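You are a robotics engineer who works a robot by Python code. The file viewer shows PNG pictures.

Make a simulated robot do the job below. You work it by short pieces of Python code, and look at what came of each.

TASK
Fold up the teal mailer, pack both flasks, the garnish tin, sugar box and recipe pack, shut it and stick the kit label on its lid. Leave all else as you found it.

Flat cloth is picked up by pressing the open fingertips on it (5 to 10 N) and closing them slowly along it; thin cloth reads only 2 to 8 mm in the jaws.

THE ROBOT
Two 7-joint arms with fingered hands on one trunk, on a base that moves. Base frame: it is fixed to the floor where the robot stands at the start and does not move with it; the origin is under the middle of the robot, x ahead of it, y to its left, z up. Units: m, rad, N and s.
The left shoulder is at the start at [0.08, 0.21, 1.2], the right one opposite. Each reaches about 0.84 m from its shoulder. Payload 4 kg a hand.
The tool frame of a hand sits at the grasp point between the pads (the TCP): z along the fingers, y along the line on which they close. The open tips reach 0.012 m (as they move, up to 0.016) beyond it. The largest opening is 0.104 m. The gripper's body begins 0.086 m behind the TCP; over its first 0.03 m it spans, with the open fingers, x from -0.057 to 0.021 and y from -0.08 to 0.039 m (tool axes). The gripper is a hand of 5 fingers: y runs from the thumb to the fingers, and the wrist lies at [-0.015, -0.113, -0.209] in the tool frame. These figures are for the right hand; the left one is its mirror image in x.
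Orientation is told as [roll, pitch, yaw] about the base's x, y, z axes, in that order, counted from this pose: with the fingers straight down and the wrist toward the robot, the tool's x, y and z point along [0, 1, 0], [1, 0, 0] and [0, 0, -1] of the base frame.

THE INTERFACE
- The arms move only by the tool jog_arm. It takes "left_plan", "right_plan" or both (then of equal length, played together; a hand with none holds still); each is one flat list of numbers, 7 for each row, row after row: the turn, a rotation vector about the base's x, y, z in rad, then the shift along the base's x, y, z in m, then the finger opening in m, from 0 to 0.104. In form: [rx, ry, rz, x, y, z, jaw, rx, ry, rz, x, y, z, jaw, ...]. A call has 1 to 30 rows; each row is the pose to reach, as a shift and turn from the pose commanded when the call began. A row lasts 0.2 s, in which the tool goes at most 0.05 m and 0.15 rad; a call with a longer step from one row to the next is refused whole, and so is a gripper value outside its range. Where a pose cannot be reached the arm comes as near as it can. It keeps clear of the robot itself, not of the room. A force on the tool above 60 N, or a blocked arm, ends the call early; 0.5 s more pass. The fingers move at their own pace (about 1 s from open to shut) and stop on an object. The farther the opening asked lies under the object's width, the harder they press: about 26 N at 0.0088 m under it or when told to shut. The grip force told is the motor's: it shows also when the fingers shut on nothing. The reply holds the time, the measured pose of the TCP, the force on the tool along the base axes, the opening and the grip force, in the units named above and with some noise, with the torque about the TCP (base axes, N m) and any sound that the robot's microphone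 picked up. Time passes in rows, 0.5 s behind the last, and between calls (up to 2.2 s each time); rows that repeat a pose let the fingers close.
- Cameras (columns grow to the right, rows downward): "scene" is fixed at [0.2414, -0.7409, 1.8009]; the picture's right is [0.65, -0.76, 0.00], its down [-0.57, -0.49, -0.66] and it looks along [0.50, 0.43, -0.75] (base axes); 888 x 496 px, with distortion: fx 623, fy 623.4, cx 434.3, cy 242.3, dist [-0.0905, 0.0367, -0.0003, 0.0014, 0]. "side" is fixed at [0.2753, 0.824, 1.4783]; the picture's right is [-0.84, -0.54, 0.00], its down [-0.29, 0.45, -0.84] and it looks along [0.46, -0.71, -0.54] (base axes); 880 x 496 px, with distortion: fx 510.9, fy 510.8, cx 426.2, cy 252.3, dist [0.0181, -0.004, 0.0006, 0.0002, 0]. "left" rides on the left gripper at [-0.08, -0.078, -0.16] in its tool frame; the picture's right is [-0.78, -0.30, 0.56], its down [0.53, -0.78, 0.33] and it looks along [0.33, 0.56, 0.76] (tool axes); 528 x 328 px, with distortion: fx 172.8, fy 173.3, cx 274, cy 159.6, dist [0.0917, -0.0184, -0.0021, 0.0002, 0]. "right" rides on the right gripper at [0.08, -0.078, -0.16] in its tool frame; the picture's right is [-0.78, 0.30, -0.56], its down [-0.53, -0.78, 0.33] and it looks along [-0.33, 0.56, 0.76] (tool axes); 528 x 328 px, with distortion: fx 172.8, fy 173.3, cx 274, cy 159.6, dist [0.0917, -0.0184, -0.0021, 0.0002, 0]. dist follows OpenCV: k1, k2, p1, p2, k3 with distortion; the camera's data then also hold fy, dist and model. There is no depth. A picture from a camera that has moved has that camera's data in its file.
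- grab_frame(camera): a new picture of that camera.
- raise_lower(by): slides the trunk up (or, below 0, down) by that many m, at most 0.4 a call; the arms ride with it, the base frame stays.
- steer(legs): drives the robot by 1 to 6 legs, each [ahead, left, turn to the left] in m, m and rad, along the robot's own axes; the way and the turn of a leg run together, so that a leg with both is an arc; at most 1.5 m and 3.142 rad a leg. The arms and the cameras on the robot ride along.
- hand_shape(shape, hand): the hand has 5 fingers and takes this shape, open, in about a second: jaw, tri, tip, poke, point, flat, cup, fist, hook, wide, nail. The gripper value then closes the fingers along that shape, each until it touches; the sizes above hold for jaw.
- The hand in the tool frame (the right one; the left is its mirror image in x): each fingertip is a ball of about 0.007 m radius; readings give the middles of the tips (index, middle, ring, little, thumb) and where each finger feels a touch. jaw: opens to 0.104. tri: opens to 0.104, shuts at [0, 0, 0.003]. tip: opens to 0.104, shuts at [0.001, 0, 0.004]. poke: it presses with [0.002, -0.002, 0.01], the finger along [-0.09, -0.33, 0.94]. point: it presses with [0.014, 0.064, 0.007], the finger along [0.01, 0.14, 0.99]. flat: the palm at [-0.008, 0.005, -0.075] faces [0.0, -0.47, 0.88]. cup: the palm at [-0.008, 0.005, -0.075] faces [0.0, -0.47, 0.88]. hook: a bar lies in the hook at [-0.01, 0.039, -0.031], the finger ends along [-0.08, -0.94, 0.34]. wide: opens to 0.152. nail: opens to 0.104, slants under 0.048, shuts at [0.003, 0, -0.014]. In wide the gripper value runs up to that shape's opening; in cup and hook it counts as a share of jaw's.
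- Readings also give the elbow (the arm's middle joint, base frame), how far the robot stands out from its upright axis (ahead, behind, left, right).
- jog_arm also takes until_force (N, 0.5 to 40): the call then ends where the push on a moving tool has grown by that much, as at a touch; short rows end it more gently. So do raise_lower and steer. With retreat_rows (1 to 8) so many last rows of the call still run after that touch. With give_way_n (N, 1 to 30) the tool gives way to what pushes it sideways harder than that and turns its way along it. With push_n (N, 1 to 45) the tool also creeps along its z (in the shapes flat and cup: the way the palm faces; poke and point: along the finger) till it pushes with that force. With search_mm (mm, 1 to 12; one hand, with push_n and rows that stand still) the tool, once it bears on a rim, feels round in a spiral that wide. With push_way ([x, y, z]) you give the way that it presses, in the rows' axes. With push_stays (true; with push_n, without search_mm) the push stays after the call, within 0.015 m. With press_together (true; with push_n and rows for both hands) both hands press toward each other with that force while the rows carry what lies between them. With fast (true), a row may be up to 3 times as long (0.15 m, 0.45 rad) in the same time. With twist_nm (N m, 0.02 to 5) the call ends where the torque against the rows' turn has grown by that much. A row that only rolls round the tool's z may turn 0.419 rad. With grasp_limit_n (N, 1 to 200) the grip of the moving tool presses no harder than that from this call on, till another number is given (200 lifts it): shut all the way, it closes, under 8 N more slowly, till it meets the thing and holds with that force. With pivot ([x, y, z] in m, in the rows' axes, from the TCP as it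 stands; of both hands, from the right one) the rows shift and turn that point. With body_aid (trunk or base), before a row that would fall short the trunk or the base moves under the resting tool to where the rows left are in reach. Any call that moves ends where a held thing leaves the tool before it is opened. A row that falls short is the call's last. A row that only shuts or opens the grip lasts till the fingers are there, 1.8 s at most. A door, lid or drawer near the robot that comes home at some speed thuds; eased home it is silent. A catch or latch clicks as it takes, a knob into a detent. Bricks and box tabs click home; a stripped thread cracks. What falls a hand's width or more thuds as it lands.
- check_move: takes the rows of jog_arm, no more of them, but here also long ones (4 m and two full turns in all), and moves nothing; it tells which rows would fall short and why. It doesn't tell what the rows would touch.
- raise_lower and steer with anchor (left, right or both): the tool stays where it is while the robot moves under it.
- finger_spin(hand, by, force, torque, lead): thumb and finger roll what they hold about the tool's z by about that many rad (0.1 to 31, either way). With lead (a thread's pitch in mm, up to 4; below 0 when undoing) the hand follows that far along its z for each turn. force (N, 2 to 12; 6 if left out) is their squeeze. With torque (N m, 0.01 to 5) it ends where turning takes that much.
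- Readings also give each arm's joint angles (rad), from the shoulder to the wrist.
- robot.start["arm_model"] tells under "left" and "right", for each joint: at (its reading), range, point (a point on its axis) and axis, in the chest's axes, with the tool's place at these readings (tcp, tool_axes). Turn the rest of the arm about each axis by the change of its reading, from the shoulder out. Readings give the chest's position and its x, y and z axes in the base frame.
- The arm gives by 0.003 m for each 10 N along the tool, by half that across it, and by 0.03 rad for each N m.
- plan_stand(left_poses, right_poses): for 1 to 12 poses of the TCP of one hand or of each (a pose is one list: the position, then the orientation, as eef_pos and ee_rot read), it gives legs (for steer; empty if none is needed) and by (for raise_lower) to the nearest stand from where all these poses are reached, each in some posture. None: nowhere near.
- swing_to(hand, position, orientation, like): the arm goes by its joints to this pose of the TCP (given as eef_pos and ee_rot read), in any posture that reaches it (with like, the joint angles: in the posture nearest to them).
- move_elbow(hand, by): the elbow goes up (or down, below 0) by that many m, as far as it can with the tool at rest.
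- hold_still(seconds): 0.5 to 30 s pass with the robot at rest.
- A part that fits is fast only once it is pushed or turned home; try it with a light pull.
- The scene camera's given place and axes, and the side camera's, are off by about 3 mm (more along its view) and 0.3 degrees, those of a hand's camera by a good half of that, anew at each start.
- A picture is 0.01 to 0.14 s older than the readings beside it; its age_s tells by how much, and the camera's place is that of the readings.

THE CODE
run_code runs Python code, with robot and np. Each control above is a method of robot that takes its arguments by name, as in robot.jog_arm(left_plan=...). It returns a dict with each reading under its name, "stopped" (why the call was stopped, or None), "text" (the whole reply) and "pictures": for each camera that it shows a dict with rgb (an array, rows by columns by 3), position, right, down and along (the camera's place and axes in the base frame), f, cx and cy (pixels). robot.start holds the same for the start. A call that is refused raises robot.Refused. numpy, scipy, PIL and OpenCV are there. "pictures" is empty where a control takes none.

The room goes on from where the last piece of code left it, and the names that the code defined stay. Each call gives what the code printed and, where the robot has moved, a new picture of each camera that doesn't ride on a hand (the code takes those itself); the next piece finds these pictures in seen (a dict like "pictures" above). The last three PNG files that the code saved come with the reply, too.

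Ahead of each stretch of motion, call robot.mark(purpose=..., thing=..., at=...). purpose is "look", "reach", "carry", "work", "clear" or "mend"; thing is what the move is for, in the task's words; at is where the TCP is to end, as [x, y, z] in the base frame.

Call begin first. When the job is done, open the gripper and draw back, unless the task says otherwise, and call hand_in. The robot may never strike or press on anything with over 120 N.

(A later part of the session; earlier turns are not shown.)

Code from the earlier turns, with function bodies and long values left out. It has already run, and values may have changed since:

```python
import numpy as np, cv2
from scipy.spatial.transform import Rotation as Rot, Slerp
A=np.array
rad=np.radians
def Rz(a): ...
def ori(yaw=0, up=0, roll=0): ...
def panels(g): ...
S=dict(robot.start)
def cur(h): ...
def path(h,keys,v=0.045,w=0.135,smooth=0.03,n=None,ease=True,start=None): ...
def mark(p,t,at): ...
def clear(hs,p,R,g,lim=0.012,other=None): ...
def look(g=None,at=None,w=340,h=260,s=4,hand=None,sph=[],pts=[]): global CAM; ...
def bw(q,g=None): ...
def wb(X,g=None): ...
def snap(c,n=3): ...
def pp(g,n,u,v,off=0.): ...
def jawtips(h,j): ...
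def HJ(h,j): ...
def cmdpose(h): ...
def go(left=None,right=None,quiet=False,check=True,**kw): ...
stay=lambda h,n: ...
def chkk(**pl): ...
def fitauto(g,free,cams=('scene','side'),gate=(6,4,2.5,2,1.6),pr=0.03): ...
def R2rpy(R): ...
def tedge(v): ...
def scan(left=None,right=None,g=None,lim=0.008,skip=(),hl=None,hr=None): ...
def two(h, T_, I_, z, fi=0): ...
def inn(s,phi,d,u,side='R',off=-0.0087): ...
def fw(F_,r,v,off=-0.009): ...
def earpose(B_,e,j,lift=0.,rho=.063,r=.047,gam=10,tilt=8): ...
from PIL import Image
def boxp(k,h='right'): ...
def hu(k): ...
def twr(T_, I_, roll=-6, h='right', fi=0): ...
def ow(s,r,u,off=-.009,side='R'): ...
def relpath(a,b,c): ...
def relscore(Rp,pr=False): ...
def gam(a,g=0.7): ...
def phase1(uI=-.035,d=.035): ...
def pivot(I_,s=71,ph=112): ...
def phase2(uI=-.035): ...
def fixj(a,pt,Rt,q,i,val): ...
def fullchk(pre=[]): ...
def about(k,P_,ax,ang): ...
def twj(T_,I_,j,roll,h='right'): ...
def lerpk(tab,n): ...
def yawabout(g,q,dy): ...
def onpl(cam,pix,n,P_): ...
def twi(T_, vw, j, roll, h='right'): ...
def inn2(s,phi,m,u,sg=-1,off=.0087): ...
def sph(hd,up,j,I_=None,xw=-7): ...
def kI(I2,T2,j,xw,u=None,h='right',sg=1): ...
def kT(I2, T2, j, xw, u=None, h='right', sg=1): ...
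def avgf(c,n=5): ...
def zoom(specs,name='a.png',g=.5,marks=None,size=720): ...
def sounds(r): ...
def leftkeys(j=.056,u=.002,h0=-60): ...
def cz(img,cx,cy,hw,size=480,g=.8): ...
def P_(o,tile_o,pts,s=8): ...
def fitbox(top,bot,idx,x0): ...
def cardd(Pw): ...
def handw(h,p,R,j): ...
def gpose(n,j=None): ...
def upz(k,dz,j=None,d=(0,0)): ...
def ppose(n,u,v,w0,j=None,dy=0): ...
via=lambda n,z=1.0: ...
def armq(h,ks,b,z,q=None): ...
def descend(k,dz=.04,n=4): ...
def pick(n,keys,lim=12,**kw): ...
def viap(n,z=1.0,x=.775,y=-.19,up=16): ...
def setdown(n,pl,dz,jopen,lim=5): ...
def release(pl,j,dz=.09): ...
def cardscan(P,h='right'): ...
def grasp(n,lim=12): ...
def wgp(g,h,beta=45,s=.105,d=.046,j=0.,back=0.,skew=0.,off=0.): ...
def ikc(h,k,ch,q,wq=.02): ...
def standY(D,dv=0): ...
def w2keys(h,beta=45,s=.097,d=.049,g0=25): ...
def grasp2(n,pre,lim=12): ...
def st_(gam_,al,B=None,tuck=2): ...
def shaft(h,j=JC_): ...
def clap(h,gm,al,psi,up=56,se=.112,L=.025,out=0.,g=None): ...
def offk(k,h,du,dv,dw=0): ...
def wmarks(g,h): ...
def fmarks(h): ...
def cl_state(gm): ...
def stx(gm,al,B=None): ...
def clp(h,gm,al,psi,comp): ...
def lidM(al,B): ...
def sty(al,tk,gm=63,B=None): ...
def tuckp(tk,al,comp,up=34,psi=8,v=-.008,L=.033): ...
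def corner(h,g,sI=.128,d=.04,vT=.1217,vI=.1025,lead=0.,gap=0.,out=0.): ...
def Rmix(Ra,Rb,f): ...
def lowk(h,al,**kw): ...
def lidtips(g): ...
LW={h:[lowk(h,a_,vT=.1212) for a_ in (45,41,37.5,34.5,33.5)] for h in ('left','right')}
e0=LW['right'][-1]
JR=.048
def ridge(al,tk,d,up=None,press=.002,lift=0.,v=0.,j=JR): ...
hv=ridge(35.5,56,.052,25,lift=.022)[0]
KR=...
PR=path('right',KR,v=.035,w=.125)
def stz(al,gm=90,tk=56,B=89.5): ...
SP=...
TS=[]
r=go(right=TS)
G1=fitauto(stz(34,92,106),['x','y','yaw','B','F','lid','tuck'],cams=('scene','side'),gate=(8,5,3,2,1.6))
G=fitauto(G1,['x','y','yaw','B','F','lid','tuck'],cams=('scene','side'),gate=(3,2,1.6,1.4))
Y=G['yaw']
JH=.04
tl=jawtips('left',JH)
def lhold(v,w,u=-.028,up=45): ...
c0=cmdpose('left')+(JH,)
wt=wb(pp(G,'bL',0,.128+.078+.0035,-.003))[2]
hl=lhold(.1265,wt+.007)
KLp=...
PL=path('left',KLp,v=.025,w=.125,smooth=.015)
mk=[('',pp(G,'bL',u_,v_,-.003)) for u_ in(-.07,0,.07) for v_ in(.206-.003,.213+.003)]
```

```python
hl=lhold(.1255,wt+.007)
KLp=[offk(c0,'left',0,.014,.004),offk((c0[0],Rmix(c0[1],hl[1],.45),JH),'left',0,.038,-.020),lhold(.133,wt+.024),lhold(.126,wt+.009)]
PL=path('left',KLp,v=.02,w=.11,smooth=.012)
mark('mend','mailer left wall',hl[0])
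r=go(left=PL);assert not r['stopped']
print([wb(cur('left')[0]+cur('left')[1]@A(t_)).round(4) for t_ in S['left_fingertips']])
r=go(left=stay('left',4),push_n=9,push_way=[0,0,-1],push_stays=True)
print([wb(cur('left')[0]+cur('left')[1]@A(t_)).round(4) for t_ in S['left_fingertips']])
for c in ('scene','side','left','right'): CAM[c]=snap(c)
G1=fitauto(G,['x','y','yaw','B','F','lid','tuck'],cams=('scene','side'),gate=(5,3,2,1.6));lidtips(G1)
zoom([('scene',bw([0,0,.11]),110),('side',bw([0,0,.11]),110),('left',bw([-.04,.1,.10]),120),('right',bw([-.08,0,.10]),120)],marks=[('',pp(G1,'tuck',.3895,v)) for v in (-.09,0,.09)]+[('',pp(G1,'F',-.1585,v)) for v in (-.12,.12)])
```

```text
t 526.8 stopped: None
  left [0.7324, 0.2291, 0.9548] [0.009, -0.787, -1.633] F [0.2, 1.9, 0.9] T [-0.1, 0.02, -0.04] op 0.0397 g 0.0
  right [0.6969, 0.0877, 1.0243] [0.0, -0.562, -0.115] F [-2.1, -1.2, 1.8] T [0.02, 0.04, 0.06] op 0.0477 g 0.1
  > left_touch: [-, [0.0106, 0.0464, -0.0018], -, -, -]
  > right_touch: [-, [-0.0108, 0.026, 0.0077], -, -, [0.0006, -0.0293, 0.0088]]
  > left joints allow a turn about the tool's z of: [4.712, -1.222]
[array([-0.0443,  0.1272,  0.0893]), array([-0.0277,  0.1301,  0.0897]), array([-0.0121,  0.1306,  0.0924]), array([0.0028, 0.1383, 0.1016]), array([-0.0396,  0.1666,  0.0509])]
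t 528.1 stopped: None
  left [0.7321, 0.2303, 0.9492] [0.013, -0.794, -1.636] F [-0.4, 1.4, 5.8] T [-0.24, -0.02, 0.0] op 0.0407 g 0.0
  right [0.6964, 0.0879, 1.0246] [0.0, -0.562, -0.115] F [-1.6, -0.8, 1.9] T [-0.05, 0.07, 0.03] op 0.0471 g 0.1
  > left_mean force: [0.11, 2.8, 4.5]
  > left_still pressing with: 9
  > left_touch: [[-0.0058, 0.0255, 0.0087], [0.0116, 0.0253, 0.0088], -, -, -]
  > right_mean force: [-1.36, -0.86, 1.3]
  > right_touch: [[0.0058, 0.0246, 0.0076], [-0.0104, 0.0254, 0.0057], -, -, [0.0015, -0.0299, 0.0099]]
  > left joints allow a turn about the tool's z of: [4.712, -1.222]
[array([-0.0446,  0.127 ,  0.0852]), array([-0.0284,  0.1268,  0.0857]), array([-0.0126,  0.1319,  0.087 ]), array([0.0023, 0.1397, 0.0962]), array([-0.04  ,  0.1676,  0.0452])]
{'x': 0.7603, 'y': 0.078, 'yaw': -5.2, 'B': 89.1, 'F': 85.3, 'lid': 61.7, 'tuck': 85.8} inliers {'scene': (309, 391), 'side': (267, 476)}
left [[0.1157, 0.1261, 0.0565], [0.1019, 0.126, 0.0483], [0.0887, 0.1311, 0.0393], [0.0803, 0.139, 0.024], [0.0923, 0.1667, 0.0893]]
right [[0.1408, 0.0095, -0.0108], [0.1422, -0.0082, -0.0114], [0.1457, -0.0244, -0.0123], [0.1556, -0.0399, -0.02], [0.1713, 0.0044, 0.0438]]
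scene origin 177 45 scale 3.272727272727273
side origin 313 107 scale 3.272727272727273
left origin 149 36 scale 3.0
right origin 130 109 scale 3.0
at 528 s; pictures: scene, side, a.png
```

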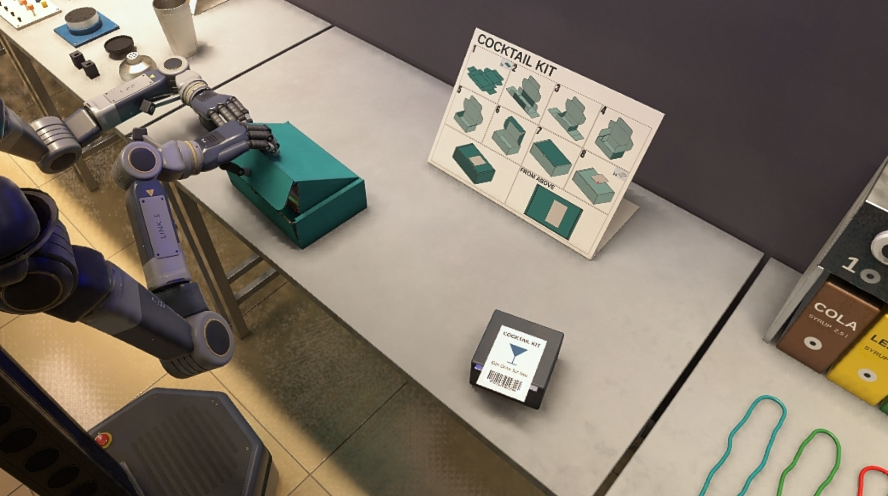

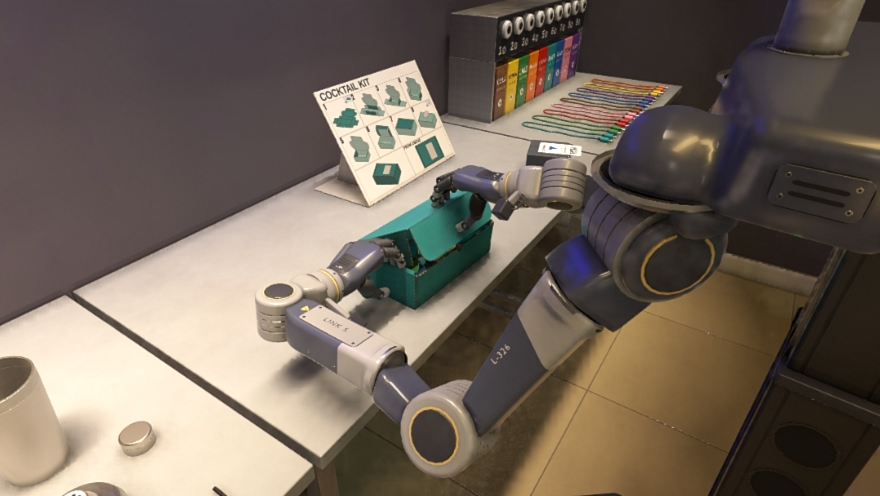

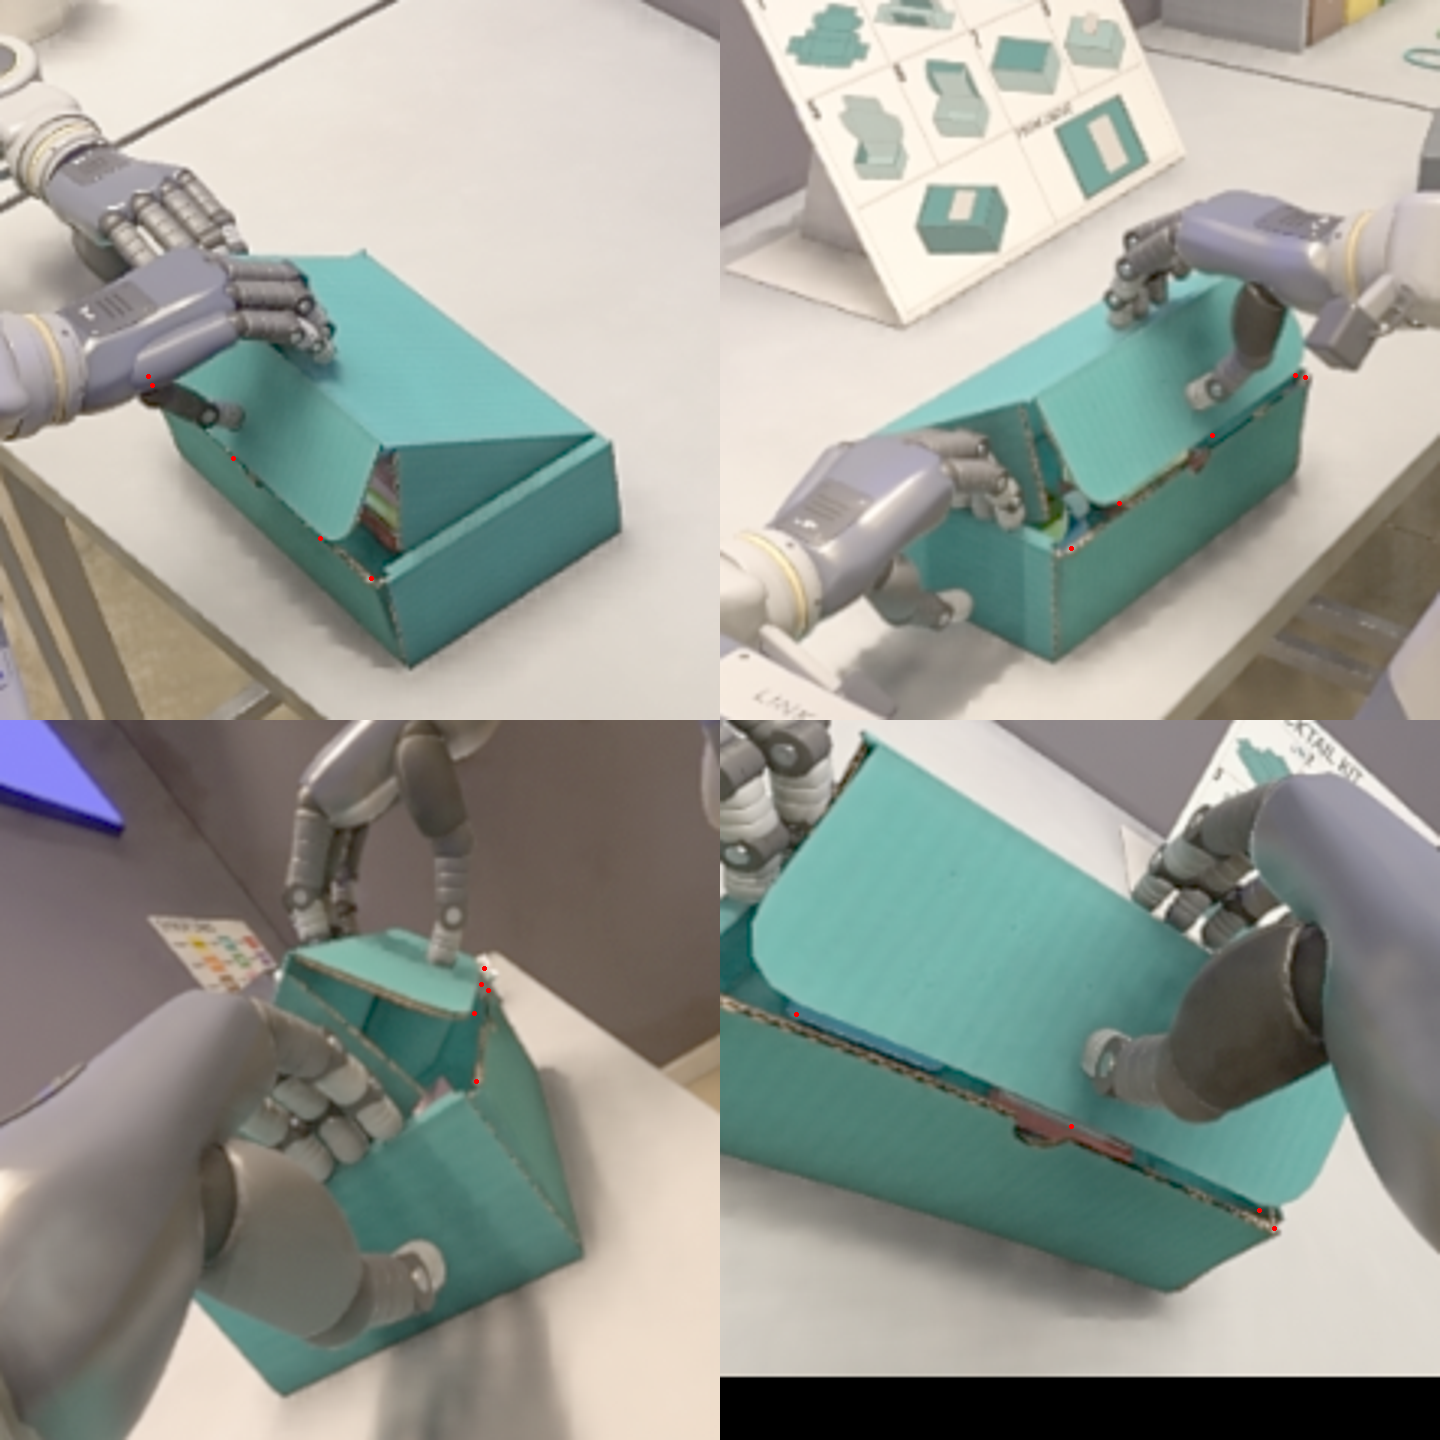

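```python
G=dict(G1,x=.7595,F=84,tuck=87);Y=G['yaw'];G0=dict(G);B1=G['B'];al1=180-B1-G['lid']
def stz(al,gm=90,tk=56,B=None): return sty(al,tk,gm,B1)
p,R=cur('right');Tn=p+R@A(S['right_fingertips'][4]);tc=(np.linalg.inv(panels(G)['tuck'][0])@np.r_[Tn,1])[:3];d0=tc[0]-.3175;print('thumb on tuck',d0,tc[1],tc[2],al1)
TS=[]
for al,tk in ((29.6,91),(29.8,95),(29.8,99),(29.6,103),(29.3,107)):
    k,u_,s_,gap=ridge(al,tk,d0,None,lift=-tc[2]-.0098-.001,press=-.0015,v=tc[1]);TS.append(k);print(al,tk,u_,s_,gap,wb(k[0]+k[1]@jawtips('right',JR)[4]).round(4))
print(wb(Tn).round(4))
mark('work','mailer tuck flap',TS[-1][0])
r=go(right=TS+[TS[-1]])
for c in ('scene','side','left','right'): CAM[c]=snap(c)
G1=fitauto(dict(G,tuck=104),['x','y','yaw','B','F','lid','tuck'],cams=('scene','side'),gate=(6,4,2,1.6));lidtips(G1)
zoom([('scene',bw([0,0,.11]),110),('side',bw([0,0,.11]),110),('left',bw([-.06,.1,.09]),70),('right',bw([-.08,0,.10]),120)],marks=[('',pp(G1,'tuck',.3895,v)) for v in (-.09,0,.09)]+[('',pp(G1,'F',-.1585,v)) for v in (-.12,.12)])
print(wb(pp(G1,'tuck',.3895,0,-.003)),wb(pp(G1,'F',-.1585,0)))
```

```text
thumb on tuck 0.04393030659185182 0.004431505685789851 -0.009263577558767708 29.256399845544856
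29.6 91 29.9 0.1333 0.0015 [-0.0848  0.0044  0.1219]
29.8 95 30.5 0.1309 0.0015 [-0.0822  0.0044  0.1206]
29.8 99 30.8 0.1281 0.0015 [-0.0796  0.0044  0.1189]
29.6 103 31.0 0.125 0.0015 [-0.077   0.0044  0.1168]
29.3 107 30.9 0.1215 0.0015 [-0.0743  0.0044  0.1146]
[-0.0883  0.0044  0.1235]
t 529.4 stopped: None
  left [0.7324, 0.2301, 0.9495] [0.012, -0.797, -1.635] F [0.7, 0.5, 9.0] T [-0.28, 0.02, 0.06] op 0.0401 g 0.0
  right [0.7105, 0.0869, 1.0144] [0.0, -0.54, -0.091] F [-3.9, 0.4, 4.1] T [0.03, 0.08, 0.02] op 0.0476 g 0.1
  > left_still pressing with: 9
  > left_touch: [[-0.0065, 0.0242, 0.0078], [0.011, 0.0247, 0.0091], -, -, -]
  > right_touch: [[0.0059, 0.0253, 0.0073], [-0.0108, 0.0242, 0.0066], -, -, [0.0002, -0.0286, 0.0069]]
  > right joints allow a turn about the tool's z of: [3.142, -4.538]
{'x': 0.7606, 'y': 0.0782, 'yaw': -5.2, 'B': 89.1, 'F': 82.7, 'lid': 62.5, 'tuck': 104.3} inliers {'scene': (302, 389), 'side': (321, 571)}
left [[0.1164, 0.1272, 0.0556], [0.1017, 0.1271, 0.0474], [0.0893, 0.1307, 0.0377], [0.0806, 0.1387, 0.0225], [0.0936, 0.1662, 0.0877]]
right [[0.1231, 0.0102, -0.01], [0.1231, -0.0066, -0.0093], [0.1273, -0.0238, -0.0121], [0.1365, -0.0394, -0.0202], [0.1567, 0.0039, 0.0438]]
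scene origin 177 45 scale 3.272727272727273
side origin 313 107 scale 3.272727272727273
left origin 215 86 scale 5.142857142857143
right origin 132 115 scale 3.0
[-0.0775  0.0003  0.0846] [-0.0894  0.0003  0.0774]
at 529 s; pictures: scene, side, a.png
```

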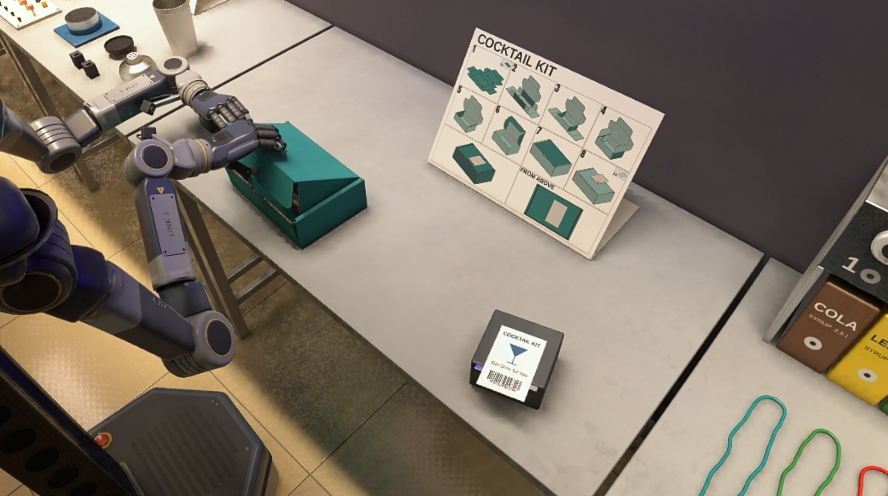

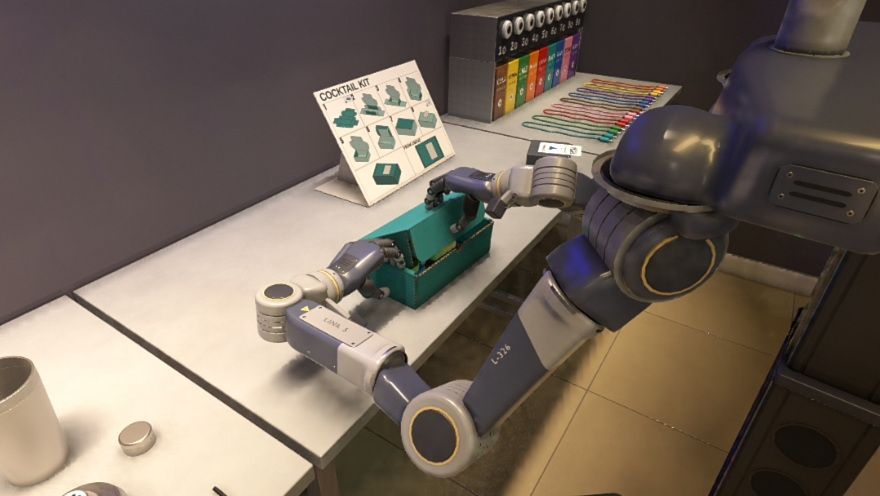

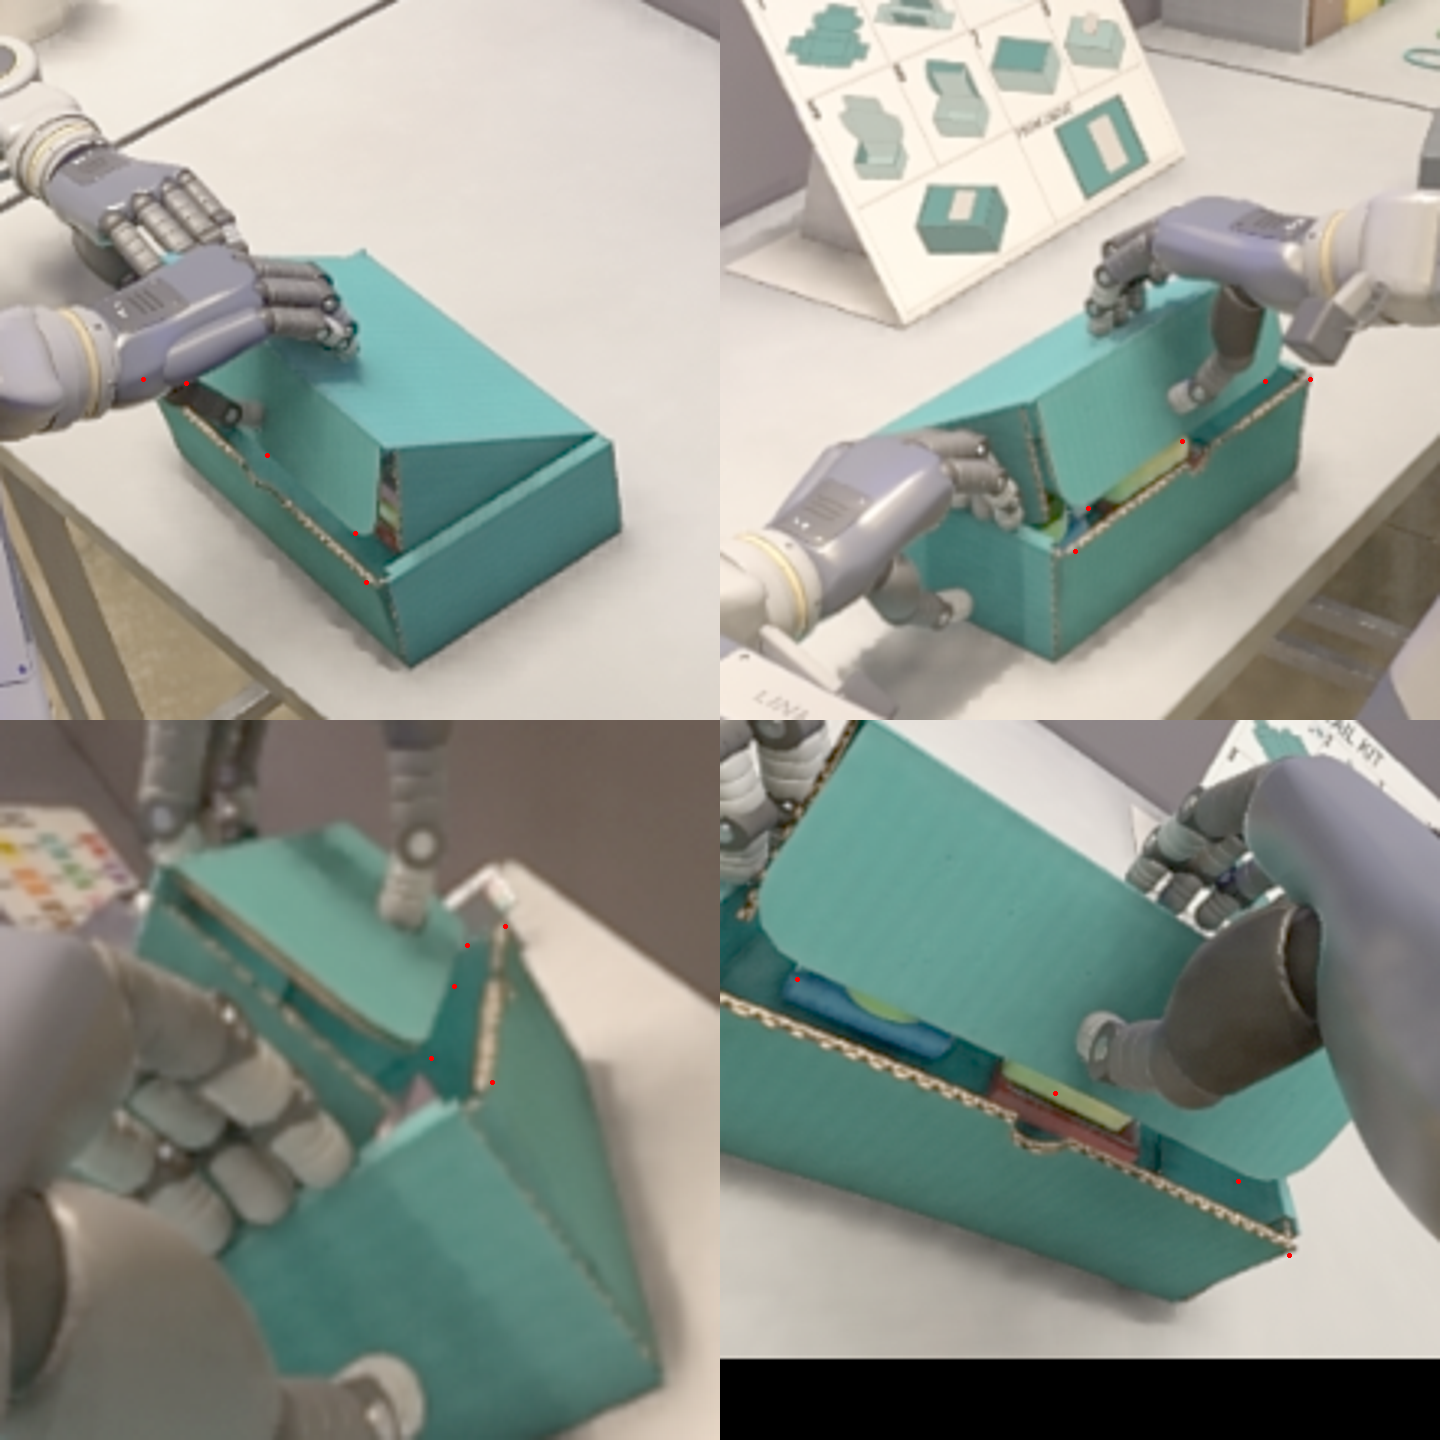

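```python
G=dict(G1);Y=G['yaw'];G0=dict(G);B1=G['B'];al1=180-B1-G['lid']
Hh=pp(G,'lid',.1585,0);axv=Rz(Y)@A([0,-1.,0])
c0=cmdpose('right')+(JR,)
def rotk(k,dg): Rr=Rot.from_rotvec(axv*rad(dg)).as_matrix();return (Hh+Rr@(k[0]-Hh),Rr@k[1],k[2])
D1=[rotk(c0,al1-a_) for a_ in (26.5,24,21.5,19.5)]
print([wb(k[0]+k[1]@jawtips('right',JR)[4]).round(4) for k in D1])
def fing(al,up,j,s=.123,v=-.0066,n=-.0075):
    R=ori(Y,up);return (pp(stz(al),'lid',.1585+s,v,n)-R@jawtips('right',j)[1],R,j)
print(R2rpy(D1[-1][1]),wb(D1[-1][0]+D1[-1][1]@jawtips('right',JR)[1]).round(4),wb(pp(stz(19.5),'lid',.1585+.123,-.0066,-.0075)).round(4))
D2=[fing(19,35,.052),fing(18.5,29,.058),fing(17,24,.064),fing(14.5,20,.068),fing(11.5,17,.068),fing(8.5,15,.068),fing(6,14,.068)]
for k,a_ in zip(D2,(19,18.5,17,14.5,11.5,8.5,6)): print(wb(k[0]+k[1]@jawtips('right',k[2])[4]).round(4),clear(HJ('right',k[2]),k[0],k[1],stz(a_,tk=96),.008))
mark('work','mailer lid',fing(0,14,.068)[0])
r=go(right=D1)
for c in ('scene','side','left','right'): CAM[c]=snap(c)
zoom([('scene',bw([0,0,.09]),100),('side',bw([0,0,.09]),100),('left',bw([-.06,.1,.09]),70),('right',bw([-.08,0,.09]),120)])
```

```text
[array([-0.0768,  0.0042,  0.1078]), array([-0.078 ,  0.0042,  0.1008]), array([-0.0788,  0.0042,  0.0938]), array([-0.0793,  0.0042,  0.0882])]
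[-0.0007189439087872951, -0.6982590030149993, -0.0912344957592287] [-0.0301 -0.0069  0.1276] [-0.0317 -0.0066  0.1261]
[-0.0878  0.0044  0.0879] F-thT:2 lid-midT:-1 tuck-thT:0
[-0.0971  0.0044  0.0901] F-thT:5 lid-midT:-1
[-0.1065  0.0044  0.0905] lid-midT:-1
[-0.114   0.0044  0.0892] lid-midT:-1
[-0.1171  0.0044  0.0872] lid-midT:-1
[-0.1194  0.0044  0.0837] lid-midT:-1
[-0.1207  0.0044  0.0798] lid-midT:-1
t 530.7 stopped: None
  left [0.731, 0.2294, 0.9491] [0.014, -0.799, -1.638] F [-0.1, 1.0, 9.8] T [-0.31, -0.07, -0.01] op 0.0396 g 0.1
  right [0.7046, 0.0876, 0.9955] [-0.007, -0.697, -0.091] F [-3.6, -0.7, 3.5] T [0.01, 0.02, 0.0] op 0.0476 g 0.0
  > left_still pressing with: 9
  > left_touch: [[-0.0061, 0.0247, 0.0081], [0.0116, 0.0242, 0.0097], -, -, -]
  > right_touch: [[0.0064, 0.0264, 0.0071], [-0.0104, 0.0257, 0.0062], -, -, [-0.0008, -0.0272, 0.0075]]
  > right joints allow a turn about the tool's z of: [3.316, -5.236]
scene origin 189 62 scale 3.6
side origin 322 126 scale 3.6
left origin 214 86 scale 5.142857142857143
right origin 141 104 scale 3.0
at 531 s; pictures: scene, side, a.png
```

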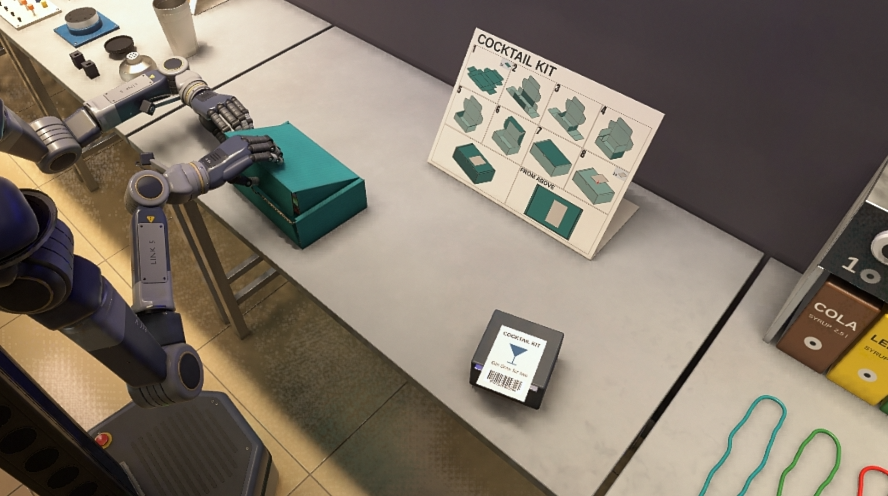

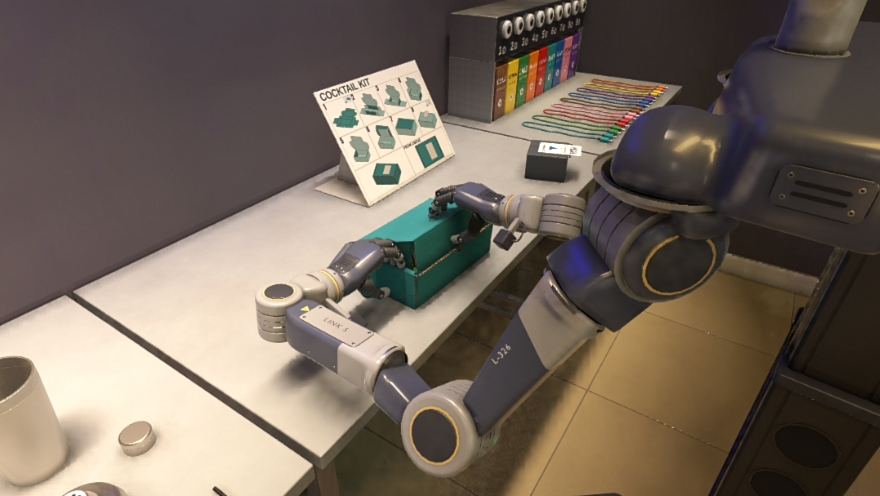

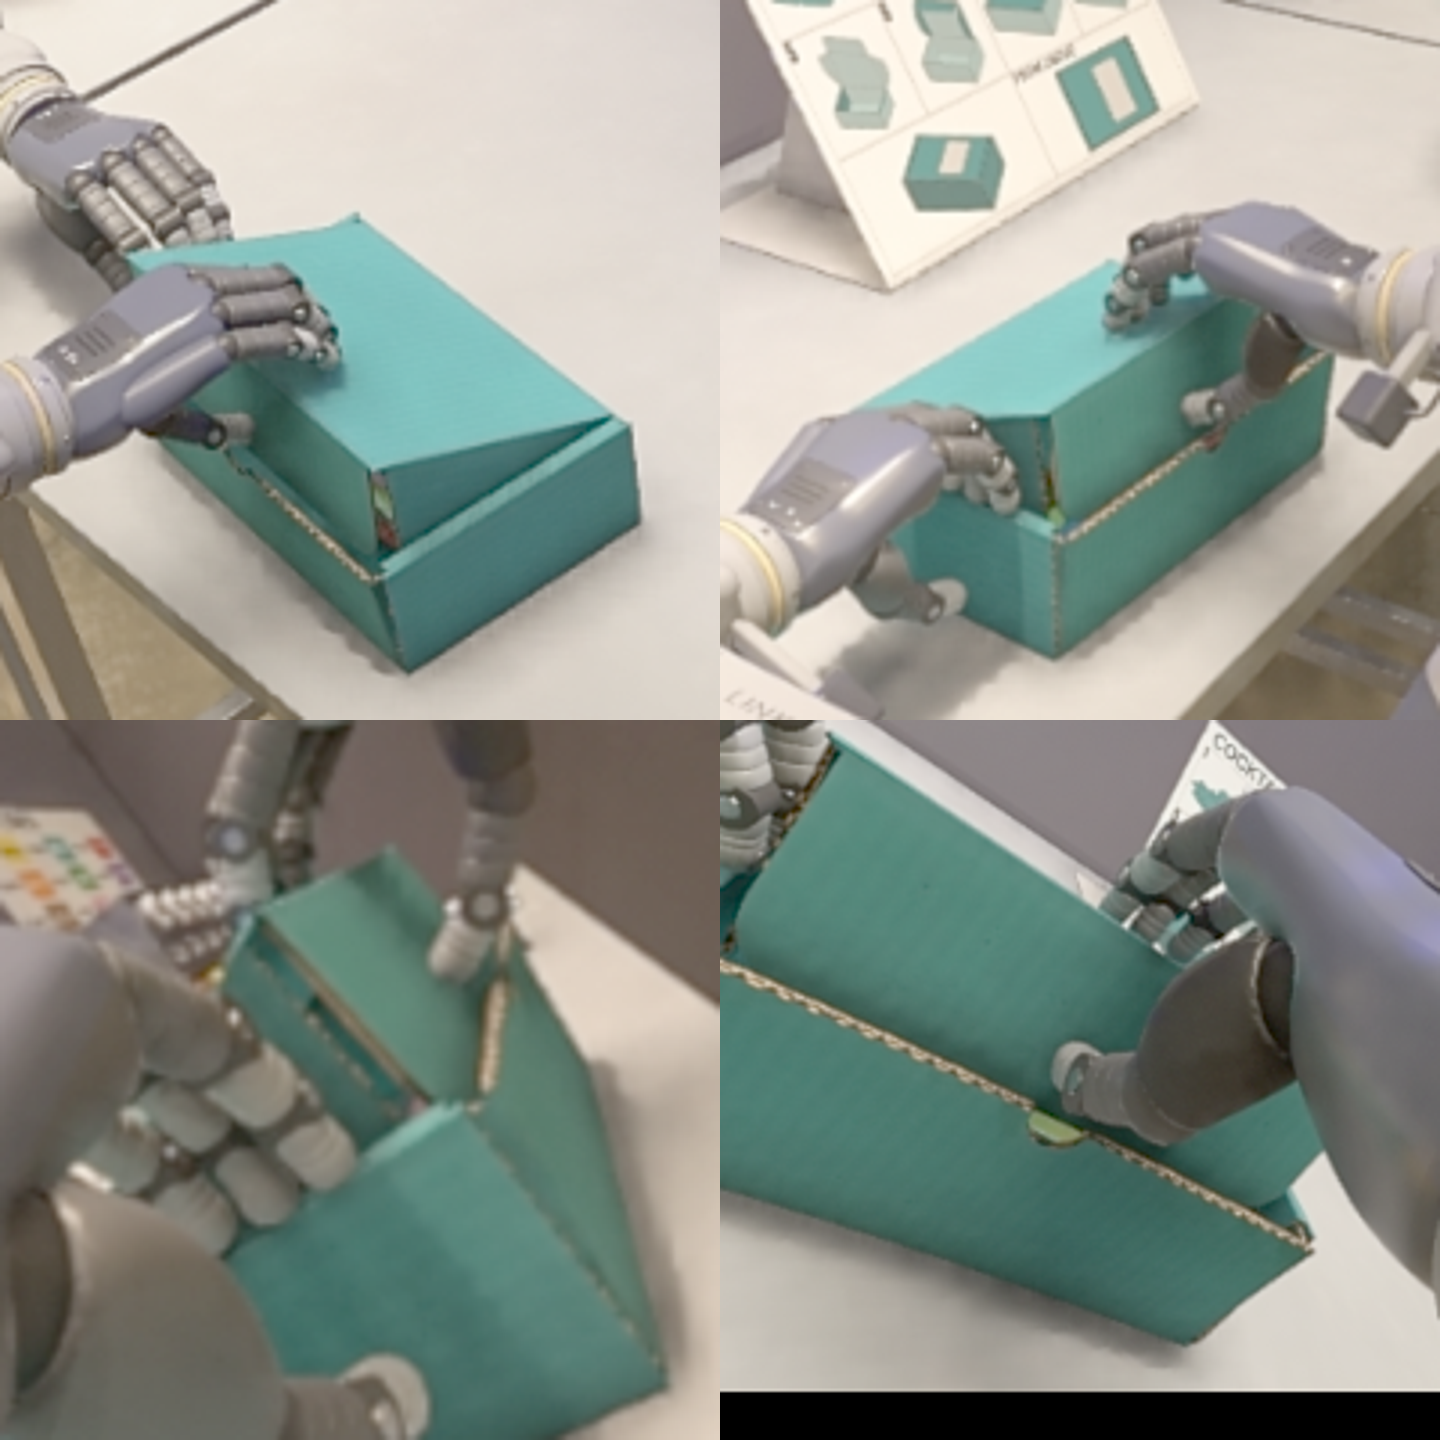

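```python
c0=cur('left');c0=(c0[0],hl[1],JH)
KLp=[offk(c0,'left',0,.002,.005),offk(c0,'left',0,.02,.014),offk(c0,'left',-.01,.07,.05)]
D3=D2+[fing(3.5,14,.068),fing(1.5,14,.068),fing(0,14,.068)]
PL=[KLp[0]]+path('left',KLp[1:],start=KLp[0],n=len(D3)-3,smooth=.01)
r=go(left=PL,right=D3)
print([wb(cur('right')[0]+cur('right')[1]@A(t_)).round(4) for t_ in S['right_fingertips']])
for c in ('scene','side','left','right'): CAM[c]=snap(c)
G1=fitauto(dict(G,lid=89,tuck=90),['x','y','yaw','B','F','lid'],cams=('scene','side'),gate=(6,4,2,1.6))
zoom([('scene',bw([0,0,.06]),90),('side',bw([0,0,.06]),90),('left',bw([0,.1,.07]),110),('right',bw([-.06,0.04,.07]),150)])
```

```text
t 533.2 stopped: None
  left [0.7286, 0.3, 0.9968] [-0.006, -0.779, -1.617] F [0.2, 0.1, 0.1] T [0.01, 0.01, -0.01] op 0.0383 g 0.0
  right [0.6807, 0.0899, 0.9593] [-0.001, -0.25, -0.09] F [-0.1, 1.0, 3.5] T [-0.05, -0.1, 0.01] op 0.0665 g 0.0
  > right_touch: [-, [-0.0105, 0.0397, 0.012], -, -, -]
  > left joints allow a turn about the tool's z of: [4.887, -1.047]
  > right joints allow a turn about the tool's z of: [0.698, -4.189]
[array([-0.0403,  0.0107,  0.0851]), array([-0.0409, -0.0062,  0.0839]), array([-0.0414, -0.0237,  0.0881]), array([-0.0416, -0.0374,  0.0997]), array([-0.1207,  0.0047,  0.0648])]
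{'x': 0.7607, 'y': 0.0799, 'yaw': -5.3, 'B': 89.6, 'F': 82.6, 'lid': 93.0} inliers {'scene': (283, 326), 'side': (301, 511)}
scene origin 202 83 scale 4.0
side origin 332 149 scale 4.0
left origin 172 82 scale 3.272727272727273
right origin 95 14 scale 2.4
at 533 s; pictures: scene, side, a.png
```

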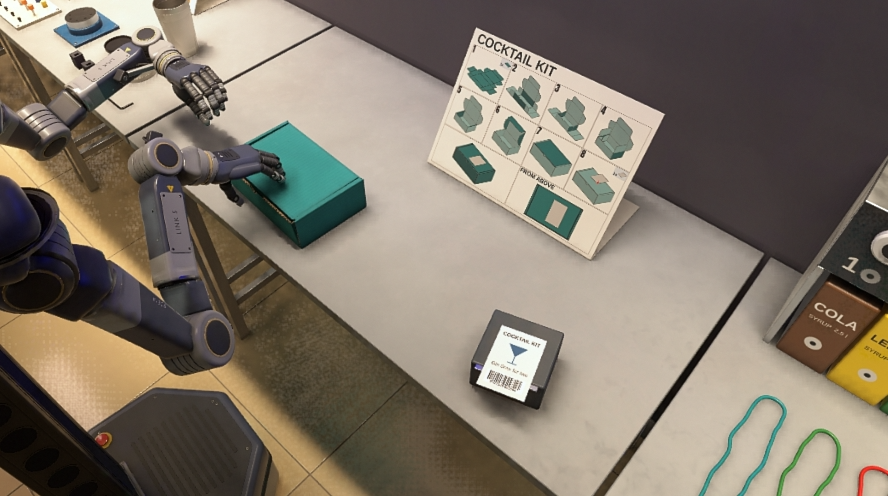

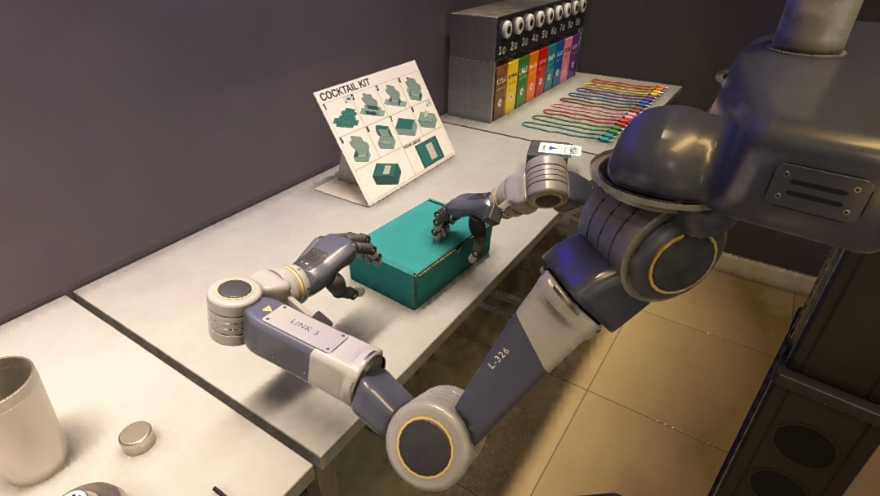

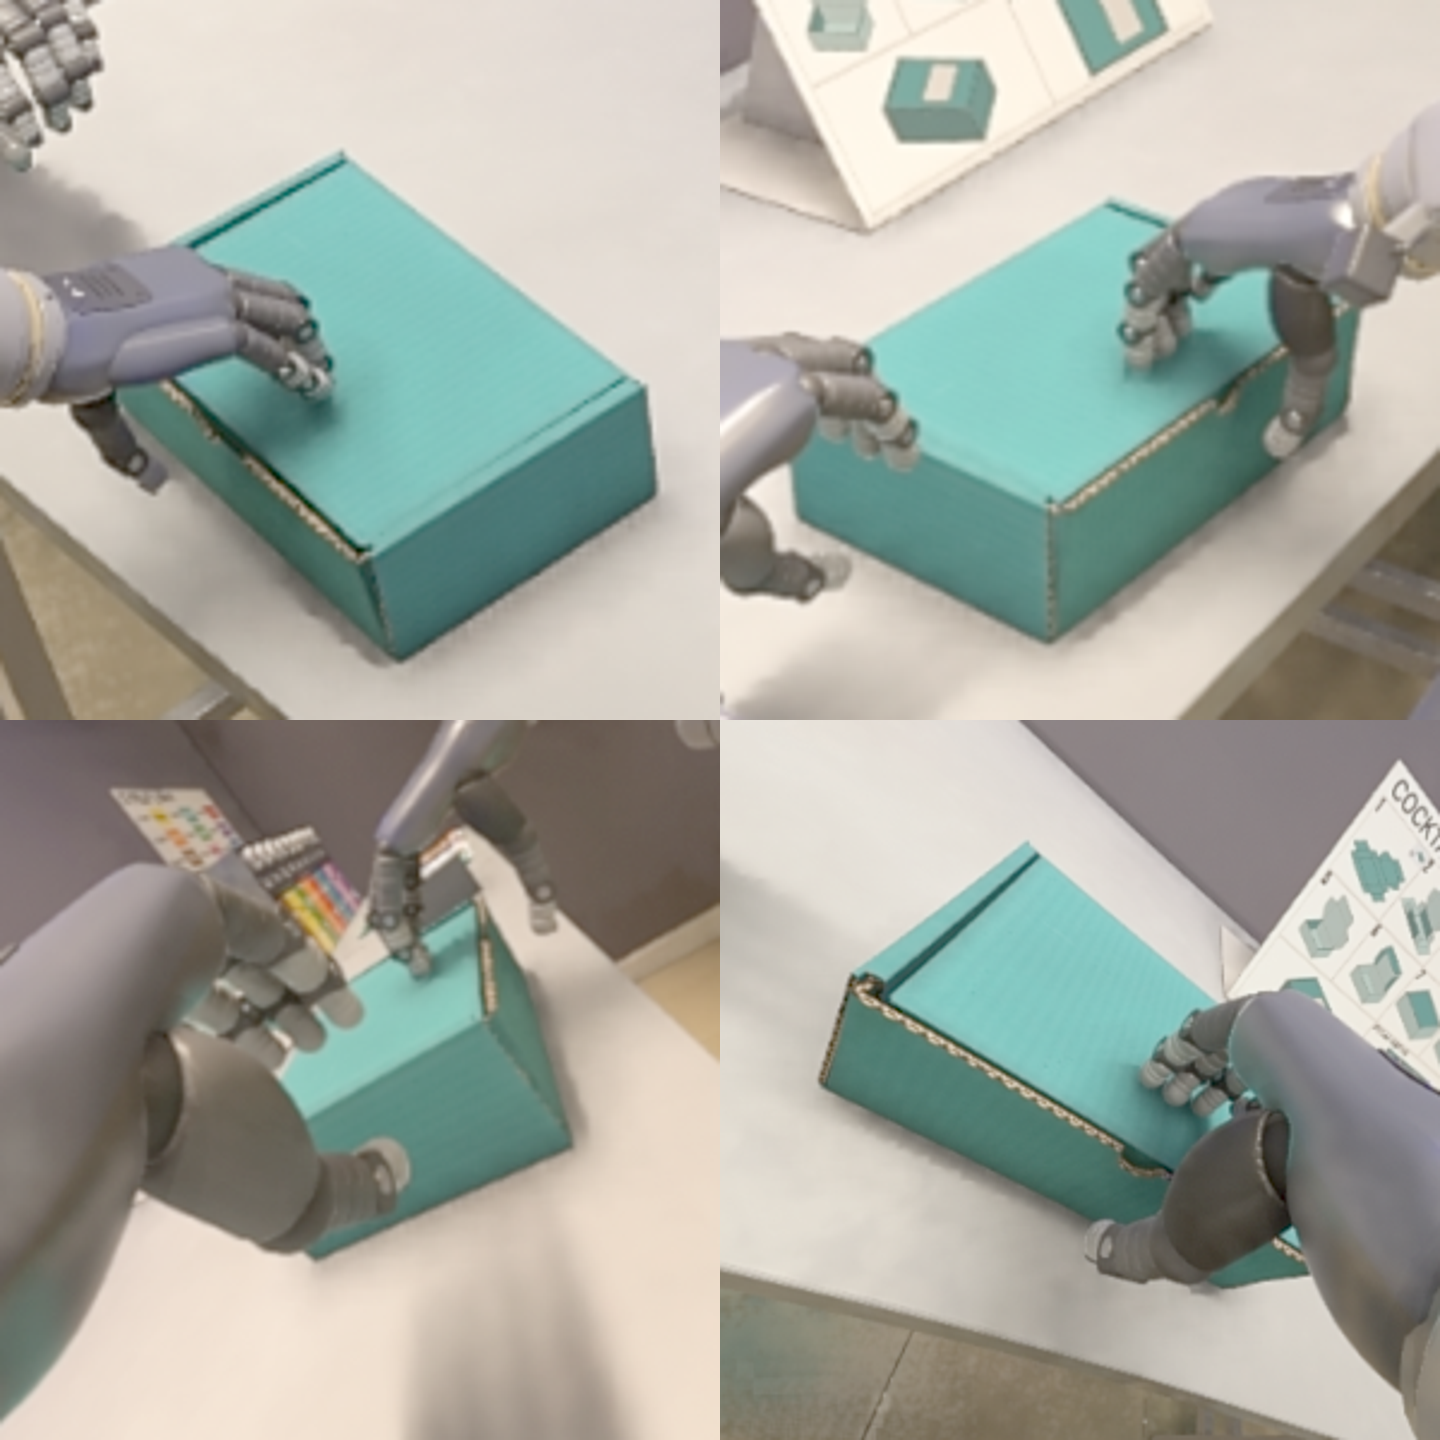

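```python
r=go(right=stay('right',6),push_n=7,push_way=[0,0,-1])
print([wb(cur('right')[0]+cur('right')[1]@A(t_)).round(4) for t_ in S['right_fingertips']])
CAM['scene']=snap('scene');CAM['side']=snap('side');cs=CAM['scene'];cd=CAM['side']
sc_img=avgf('scene',10);sd_img=avgf('side',10)
Image.fromarray(np.hstack([cz(sc_img,517,360,60,720,.6),cz(sd_img,555,160,36,720,.6)])).save('a.png')
```

```text
t 534.7 stopped: None
  left [0.7283, 0.2998, 0.9969] [-0.006, -0.779, -1.617] F [0.2, -0.6, -0.2] T [0.0, -0.01, -0.01] op 0.0383 g 0.1
  right [0.68, 0.0895, 0.958] [-0.002, -0.257, -0.09] F [-1.1, 0.1, 5.9] T [-0.04, -0.29, -0.02] op 0.0667 g 0.0
  > left_mean force: [0.19, 0.01, 0.09]
  > right_mean force: [-0.46, -0.16, 5.5]
  > right_touch: [-, [-0.0102, 0.0406, 0.0112], -, -, -]
  > right joints allow a turn about the tool's z of: [0.698, -4.189]
[array([-0.041 ,  0.0102,  0.0841]), array([-0.0417, -0.0069,  0.0833]), array([-0.0421, -0.0242,  0.0871]), array([-0.0425, -0.0379,  0.0988]), array([-0.1212,  0.0042,  0.0632])]
at 535 s; pictures: scene, side, a.png
```

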